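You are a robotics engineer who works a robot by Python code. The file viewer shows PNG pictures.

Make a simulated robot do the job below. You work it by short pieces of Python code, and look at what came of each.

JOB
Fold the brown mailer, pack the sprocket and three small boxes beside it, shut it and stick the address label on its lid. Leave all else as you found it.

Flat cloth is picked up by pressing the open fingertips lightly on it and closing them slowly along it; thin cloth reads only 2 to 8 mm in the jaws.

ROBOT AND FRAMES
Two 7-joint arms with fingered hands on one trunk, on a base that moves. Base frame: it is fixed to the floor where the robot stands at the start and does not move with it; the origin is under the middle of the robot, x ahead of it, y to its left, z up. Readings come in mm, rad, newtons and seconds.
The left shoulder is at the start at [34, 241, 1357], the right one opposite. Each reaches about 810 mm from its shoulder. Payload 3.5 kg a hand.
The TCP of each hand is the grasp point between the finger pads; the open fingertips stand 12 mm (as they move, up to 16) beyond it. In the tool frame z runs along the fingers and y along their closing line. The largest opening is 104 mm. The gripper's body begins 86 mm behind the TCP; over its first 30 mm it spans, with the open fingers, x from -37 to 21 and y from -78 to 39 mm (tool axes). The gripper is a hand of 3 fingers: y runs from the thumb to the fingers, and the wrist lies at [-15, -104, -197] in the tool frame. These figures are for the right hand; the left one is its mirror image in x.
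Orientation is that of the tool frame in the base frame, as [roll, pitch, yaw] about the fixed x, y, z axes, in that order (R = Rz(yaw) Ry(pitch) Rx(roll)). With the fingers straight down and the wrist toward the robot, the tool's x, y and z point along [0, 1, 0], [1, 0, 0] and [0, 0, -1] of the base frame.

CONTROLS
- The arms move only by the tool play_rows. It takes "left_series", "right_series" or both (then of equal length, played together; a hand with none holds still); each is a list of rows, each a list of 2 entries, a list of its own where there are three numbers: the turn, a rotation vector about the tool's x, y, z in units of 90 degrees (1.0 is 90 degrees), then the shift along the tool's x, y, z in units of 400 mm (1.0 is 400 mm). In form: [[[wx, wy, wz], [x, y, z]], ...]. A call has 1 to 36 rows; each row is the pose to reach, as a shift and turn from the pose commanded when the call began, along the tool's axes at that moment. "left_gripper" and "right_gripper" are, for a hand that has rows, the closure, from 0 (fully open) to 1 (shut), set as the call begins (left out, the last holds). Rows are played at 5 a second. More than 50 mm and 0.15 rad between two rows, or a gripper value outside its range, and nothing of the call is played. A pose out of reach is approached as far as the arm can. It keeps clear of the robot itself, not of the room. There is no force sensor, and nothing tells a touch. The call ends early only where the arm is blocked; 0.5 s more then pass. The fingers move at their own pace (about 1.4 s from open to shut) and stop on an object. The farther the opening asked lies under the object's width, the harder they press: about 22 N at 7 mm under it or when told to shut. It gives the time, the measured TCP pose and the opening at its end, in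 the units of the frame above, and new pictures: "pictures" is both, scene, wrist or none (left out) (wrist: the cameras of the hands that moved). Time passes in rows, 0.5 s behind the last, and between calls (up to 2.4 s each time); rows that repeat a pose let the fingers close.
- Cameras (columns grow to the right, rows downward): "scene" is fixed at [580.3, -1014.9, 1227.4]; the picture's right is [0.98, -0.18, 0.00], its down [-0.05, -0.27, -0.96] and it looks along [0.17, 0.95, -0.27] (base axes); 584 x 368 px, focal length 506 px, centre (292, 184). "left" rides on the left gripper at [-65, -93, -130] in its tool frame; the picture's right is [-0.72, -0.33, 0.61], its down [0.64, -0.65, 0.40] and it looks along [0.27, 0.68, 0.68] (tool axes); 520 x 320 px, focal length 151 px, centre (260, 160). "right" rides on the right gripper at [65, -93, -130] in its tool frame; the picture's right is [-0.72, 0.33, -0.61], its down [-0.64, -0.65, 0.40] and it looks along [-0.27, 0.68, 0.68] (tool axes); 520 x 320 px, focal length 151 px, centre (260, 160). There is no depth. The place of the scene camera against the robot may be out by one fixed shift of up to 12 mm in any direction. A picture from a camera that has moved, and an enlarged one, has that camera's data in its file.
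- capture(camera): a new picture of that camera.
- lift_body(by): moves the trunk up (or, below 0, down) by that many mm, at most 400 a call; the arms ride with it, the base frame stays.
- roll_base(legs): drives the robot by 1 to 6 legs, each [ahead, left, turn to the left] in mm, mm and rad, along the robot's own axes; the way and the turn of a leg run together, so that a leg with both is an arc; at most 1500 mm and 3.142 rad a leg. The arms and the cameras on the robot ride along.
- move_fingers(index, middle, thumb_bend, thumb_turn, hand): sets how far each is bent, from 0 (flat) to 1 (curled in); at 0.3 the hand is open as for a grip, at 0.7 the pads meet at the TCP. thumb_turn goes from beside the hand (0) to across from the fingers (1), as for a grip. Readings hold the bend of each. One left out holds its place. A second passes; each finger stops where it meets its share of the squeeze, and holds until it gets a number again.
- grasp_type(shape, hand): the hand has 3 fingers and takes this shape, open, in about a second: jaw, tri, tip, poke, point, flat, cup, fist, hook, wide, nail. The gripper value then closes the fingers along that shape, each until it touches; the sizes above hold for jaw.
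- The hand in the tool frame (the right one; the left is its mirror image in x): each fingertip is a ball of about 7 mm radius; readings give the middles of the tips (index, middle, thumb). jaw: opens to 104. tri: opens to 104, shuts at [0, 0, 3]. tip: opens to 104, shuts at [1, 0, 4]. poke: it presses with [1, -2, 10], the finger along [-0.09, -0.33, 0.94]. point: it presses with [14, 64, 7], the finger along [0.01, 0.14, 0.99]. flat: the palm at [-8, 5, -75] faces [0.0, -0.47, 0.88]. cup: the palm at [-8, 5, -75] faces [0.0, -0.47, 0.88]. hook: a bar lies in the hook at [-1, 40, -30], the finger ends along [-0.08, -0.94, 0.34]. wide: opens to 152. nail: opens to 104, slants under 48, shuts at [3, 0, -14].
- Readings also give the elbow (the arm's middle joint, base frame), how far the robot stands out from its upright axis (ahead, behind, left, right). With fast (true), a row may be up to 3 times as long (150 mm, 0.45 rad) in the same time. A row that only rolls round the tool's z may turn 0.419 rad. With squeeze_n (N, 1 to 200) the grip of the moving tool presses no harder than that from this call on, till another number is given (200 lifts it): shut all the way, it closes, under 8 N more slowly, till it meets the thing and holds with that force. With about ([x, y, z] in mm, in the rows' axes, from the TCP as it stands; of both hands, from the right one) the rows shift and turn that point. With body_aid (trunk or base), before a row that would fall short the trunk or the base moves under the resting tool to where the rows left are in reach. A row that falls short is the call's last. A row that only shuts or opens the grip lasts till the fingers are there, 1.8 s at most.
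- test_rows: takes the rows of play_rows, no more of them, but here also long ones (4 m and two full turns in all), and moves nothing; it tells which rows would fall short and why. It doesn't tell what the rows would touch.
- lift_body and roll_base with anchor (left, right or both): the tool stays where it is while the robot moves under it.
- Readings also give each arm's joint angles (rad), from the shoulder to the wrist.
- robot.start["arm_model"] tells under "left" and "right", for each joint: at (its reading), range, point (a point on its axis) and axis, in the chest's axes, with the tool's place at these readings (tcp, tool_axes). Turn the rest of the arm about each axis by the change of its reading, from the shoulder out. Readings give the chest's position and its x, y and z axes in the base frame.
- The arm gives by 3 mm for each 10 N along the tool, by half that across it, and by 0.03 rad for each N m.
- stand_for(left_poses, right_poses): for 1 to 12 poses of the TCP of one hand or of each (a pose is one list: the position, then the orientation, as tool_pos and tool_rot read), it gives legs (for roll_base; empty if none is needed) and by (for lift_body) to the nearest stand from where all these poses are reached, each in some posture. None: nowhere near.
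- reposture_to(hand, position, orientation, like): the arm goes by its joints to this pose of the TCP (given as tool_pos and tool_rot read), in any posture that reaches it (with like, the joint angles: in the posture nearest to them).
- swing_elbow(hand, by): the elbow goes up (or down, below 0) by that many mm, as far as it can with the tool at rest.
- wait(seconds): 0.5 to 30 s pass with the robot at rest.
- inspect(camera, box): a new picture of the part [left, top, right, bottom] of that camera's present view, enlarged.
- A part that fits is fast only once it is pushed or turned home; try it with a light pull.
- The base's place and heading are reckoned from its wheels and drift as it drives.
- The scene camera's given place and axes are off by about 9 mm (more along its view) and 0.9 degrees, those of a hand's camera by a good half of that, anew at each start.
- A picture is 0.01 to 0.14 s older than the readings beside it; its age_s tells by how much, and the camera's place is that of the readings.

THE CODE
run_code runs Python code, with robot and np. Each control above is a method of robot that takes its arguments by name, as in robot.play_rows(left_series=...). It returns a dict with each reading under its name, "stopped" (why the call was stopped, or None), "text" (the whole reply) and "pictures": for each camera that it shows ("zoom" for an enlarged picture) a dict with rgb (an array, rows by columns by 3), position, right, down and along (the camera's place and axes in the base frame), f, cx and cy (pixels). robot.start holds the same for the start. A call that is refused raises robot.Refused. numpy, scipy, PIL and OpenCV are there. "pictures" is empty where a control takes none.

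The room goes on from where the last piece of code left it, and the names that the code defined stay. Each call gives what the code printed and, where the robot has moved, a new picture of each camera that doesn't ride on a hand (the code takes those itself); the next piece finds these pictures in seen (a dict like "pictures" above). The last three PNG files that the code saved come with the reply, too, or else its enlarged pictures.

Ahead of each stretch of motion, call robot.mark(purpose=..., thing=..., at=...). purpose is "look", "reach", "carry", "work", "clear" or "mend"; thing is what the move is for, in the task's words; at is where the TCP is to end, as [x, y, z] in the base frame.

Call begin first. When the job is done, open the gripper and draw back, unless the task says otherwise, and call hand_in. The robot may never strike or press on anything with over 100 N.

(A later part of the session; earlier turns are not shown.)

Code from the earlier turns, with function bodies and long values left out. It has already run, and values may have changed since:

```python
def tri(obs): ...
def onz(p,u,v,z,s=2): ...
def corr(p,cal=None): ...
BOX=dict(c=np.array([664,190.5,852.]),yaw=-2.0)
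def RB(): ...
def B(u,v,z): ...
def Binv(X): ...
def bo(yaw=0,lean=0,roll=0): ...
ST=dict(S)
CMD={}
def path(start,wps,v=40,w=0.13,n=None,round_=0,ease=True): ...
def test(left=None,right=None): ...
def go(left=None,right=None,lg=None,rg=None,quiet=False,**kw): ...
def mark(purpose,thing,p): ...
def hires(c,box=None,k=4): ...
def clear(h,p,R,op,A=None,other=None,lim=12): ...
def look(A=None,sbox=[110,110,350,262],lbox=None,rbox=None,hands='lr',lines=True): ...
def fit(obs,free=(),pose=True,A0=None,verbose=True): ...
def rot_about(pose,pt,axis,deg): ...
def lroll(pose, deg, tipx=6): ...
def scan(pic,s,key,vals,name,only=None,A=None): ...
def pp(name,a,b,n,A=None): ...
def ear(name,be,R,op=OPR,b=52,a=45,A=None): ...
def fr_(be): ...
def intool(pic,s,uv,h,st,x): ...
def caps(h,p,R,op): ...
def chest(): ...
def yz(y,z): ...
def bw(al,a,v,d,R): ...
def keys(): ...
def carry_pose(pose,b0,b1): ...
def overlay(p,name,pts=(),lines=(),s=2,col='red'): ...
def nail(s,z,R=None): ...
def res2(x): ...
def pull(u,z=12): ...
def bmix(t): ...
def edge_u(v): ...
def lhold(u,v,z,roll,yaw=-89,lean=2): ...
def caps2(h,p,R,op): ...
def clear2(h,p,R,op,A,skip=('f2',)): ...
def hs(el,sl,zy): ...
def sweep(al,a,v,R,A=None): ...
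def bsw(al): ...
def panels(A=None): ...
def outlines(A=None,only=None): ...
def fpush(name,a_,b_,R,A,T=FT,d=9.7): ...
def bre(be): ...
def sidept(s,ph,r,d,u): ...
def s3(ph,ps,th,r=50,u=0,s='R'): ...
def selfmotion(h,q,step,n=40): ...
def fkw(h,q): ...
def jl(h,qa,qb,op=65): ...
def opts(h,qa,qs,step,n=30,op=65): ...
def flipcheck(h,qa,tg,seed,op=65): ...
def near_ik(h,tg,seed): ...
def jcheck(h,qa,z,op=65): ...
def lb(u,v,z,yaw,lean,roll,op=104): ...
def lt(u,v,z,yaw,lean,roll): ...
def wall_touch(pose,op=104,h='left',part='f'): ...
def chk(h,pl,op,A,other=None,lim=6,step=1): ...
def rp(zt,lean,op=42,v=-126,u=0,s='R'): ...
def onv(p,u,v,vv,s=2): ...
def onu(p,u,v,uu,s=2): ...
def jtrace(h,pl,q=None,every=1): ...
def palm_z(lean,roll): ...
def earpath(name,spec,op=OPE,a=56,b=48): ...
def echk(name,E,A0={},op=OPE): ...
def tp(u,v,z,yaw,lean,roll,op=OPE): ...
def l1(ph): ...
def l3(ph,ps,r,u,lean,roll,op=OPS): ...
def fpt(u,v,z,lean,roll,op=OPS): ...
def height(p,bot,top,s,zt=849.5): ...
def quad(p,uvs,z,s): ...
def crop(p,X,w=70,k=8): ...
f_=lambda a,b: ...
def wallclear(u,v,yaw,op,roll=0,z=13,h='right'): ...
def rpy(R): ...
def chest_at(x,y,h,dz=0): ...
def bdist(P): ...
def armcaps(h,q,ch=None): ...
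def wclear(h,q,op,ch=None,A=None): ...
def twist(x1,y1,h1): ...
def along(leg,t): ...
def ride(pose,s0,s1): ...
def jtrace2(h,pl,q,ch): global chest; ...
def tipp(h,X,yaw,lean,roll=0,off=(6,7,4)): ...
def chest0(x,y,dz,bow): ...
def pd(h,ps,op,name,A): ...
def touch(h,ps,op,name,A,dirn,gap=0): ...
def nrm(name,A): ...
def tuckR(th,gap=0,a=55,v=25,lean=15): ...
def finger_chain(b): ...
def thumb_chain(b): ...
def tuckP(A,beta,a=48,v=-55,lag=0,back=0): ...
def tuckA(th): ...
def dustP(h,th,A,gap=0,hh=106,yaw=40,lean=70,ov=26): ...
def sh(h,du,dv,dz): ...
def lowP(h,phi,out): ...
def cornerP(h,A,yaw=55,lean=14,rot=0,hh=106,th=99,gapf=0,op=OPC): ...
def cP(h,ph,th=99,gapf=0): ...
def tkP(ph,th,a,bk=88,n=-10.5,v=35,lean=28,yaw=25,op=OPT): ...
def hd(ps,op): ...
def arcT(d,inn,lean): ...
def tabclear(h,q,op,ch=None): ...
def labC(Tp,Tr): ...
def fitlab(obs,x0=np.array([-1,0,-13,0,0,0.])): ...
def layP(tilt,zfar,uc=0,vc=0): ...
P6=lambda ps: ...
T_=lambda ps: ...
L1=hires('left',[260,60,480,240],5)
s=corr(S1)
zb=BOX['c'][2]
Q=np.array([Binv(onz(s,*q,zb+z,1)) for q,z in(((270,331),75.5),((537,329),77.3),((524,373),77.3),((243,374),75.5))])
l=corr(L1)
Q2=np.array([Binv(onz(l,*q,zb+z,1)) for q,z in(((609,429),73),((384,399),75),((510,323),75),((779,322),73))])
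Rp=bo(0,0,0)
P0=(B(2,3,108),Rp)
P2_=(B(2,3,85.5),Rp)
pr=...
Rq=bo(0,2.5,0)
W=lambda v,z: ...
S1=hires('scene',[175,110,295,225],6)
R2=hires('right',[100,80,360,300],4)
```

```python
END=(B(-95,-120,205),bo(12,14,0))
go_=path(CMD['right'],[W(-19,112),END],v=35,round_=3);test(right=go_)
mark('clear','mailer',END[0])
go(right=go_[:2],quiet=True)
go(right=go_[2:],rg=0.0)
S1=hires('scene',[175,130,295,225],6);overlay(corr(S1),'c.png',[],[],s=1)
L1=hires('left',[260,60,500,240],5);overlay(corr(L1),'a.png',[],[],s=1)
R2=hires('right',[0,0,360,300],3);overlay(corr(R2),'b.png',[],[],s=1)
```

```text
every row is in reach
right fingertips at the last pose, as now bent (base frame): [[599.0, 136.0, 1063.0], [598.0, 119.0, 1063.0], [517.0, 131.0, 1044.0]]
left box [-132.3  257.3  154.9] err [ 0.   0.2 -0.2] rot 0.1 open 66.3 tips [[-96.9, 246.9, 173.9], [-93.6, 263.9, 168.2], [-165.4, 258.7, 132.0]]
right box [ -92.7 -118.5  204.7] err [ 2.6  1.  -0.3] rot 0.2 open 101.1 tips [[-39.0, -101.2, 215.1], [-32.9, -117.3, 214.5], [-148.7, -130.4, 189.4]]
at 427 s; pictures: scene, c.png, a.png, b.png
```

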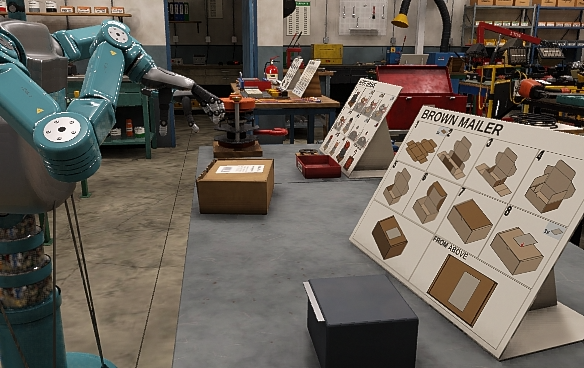

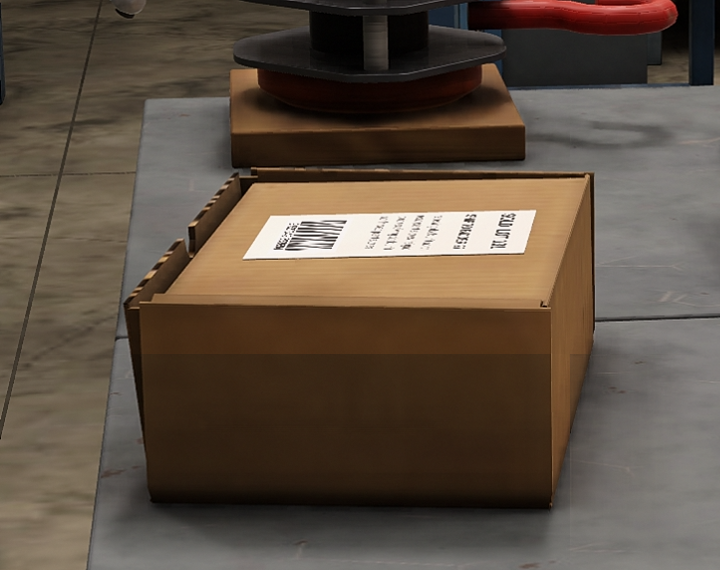

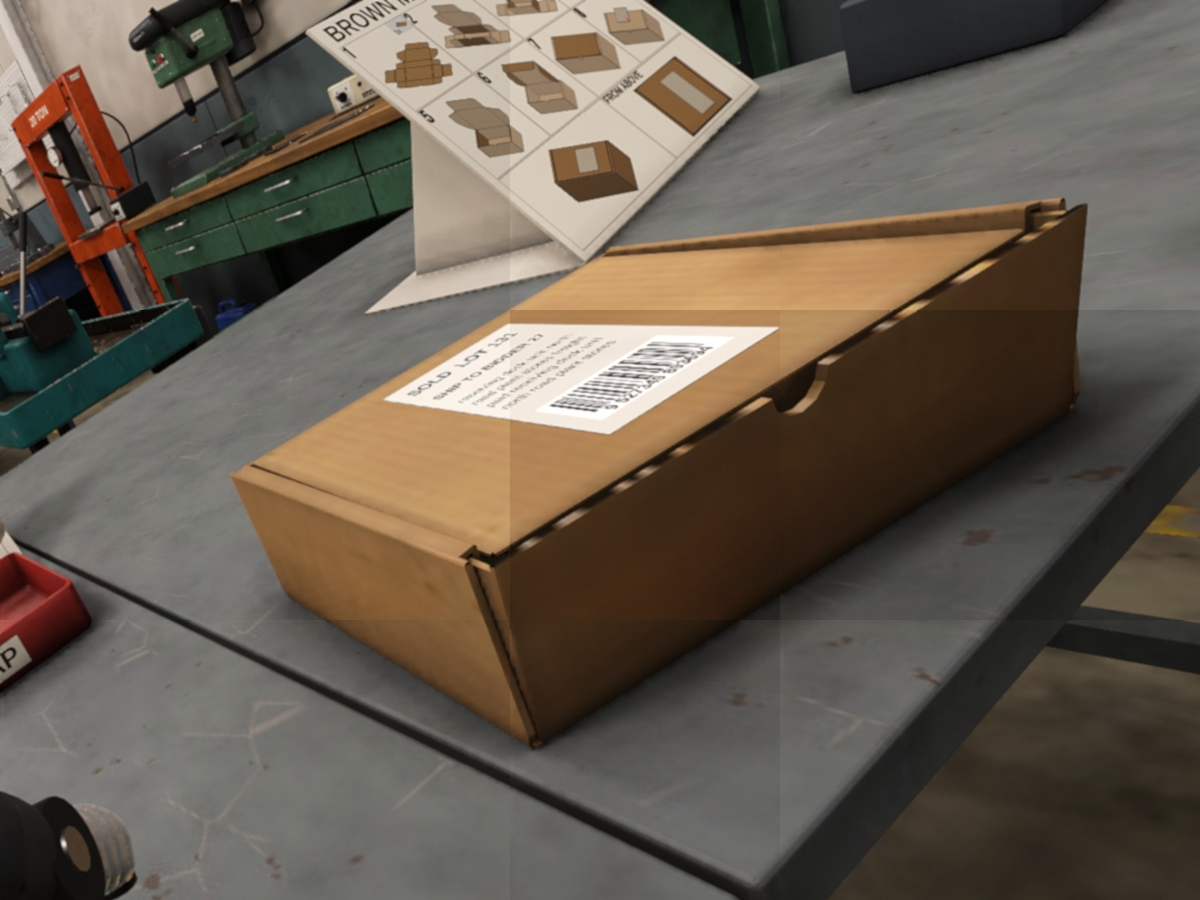

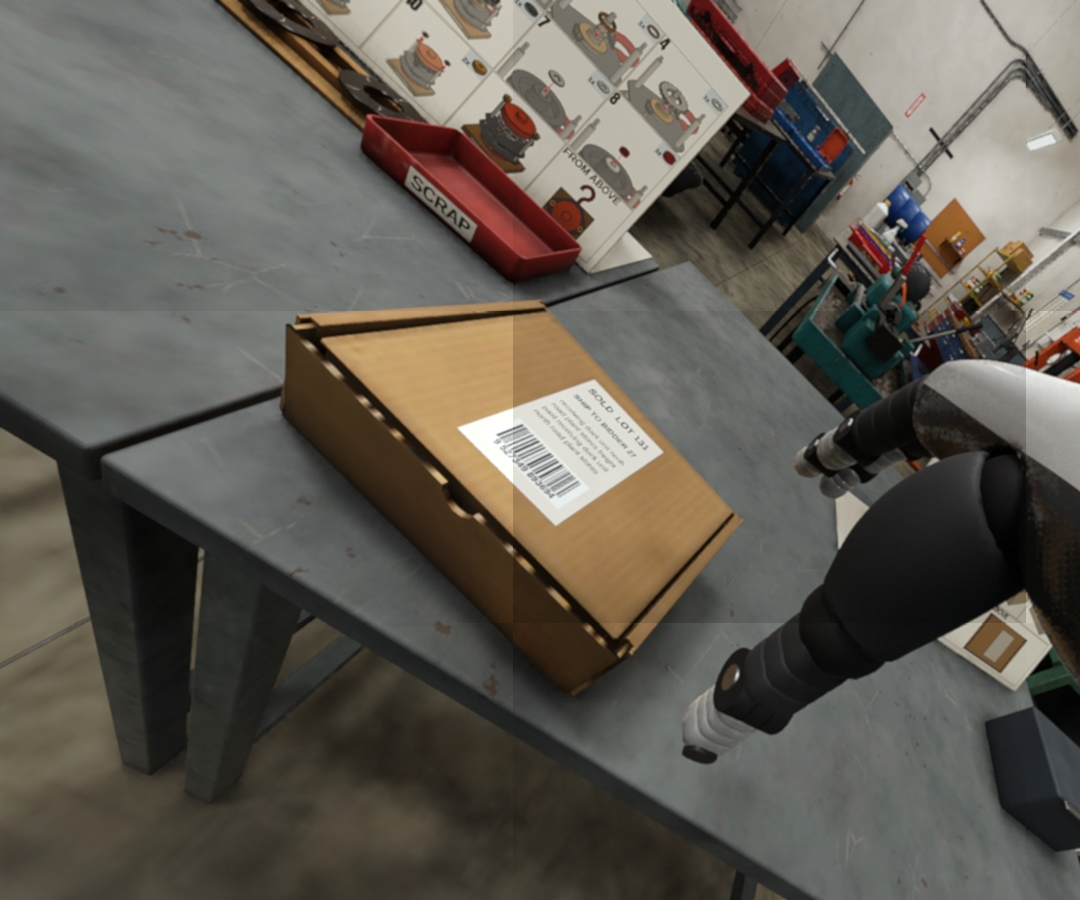

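```python
from PIL import Image
r = robot.capture(camera="scene")
p = r["pictures"]["scene"]
Image.fromarray(np.asarray(p["rgb"]).astype(np.uint8)).resize((1168,736), Image.LANCZOS).save("final_scene.png")
for cam in ("left","right"):
    r = robot.capture(camera=cam)
    p = r["pictures"][cam]
    Image.fromarray(np.asarray(p["rgb"]).astype(np.uint8)).resize((1040,640), Image.LANCZOS).save(f"final_{cam}.png")
print(r["text"][:1500])
```

```text
taken
at 427 s; pictures: final_scene.png, final_left.png, final_right.png
```

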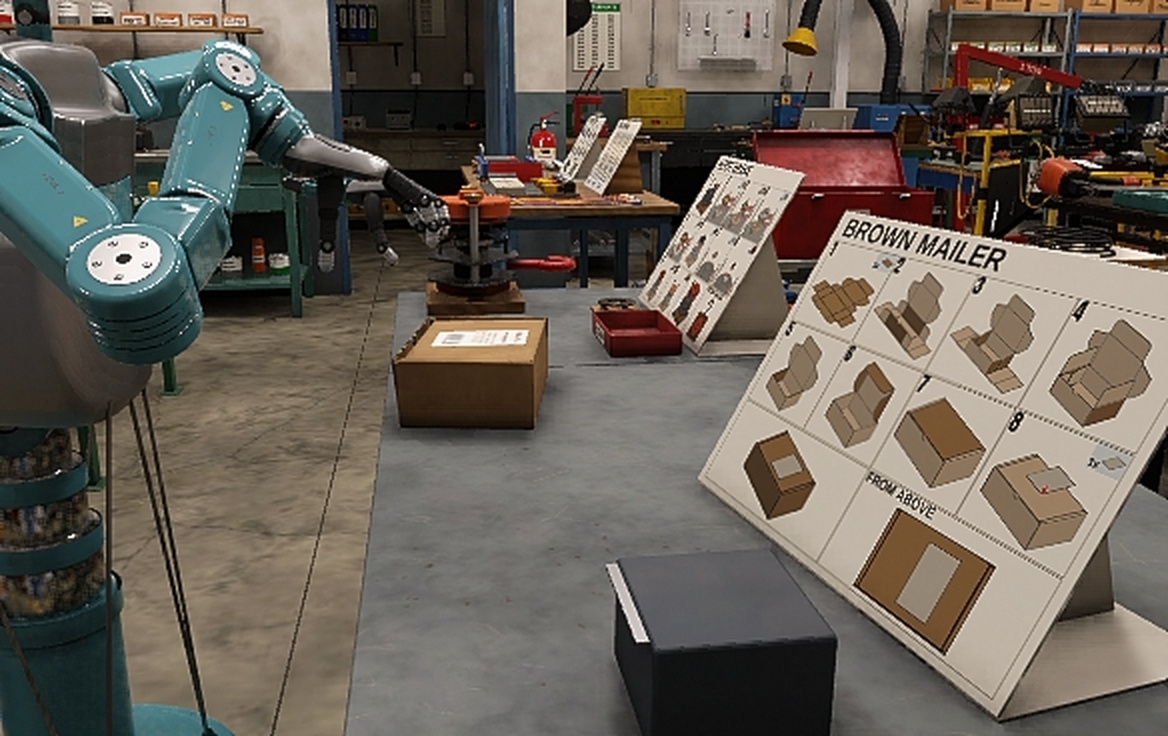

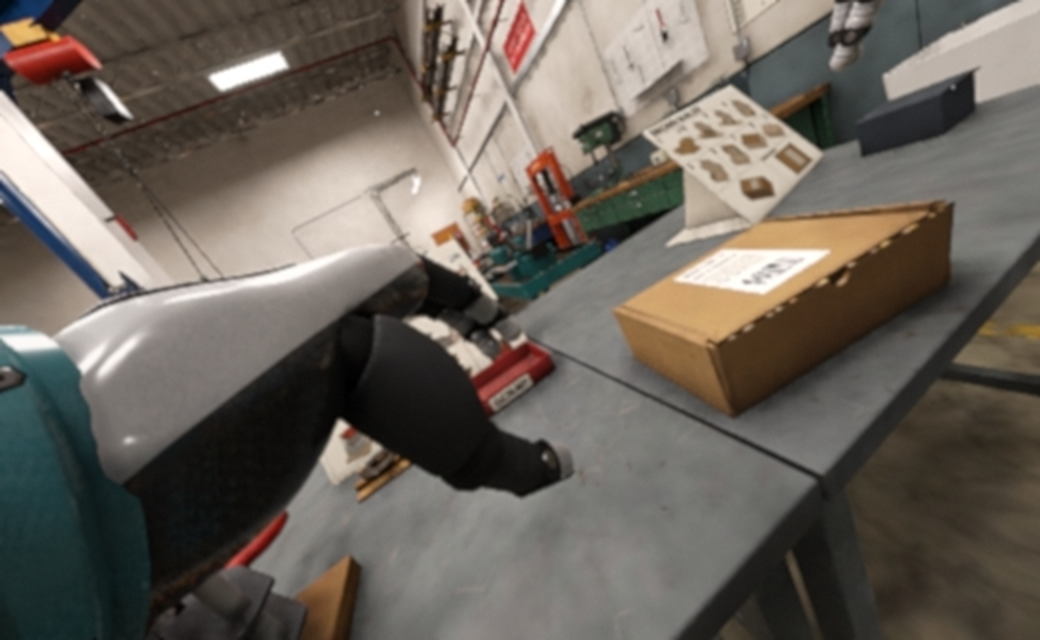

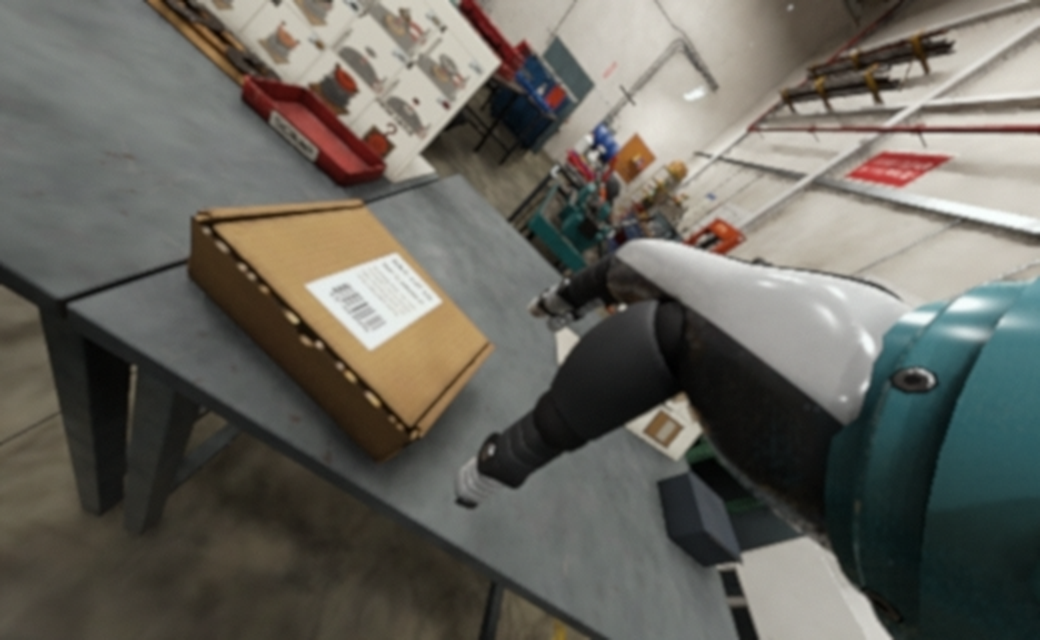

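Request:
hand_in()

```text
Handed in.
```

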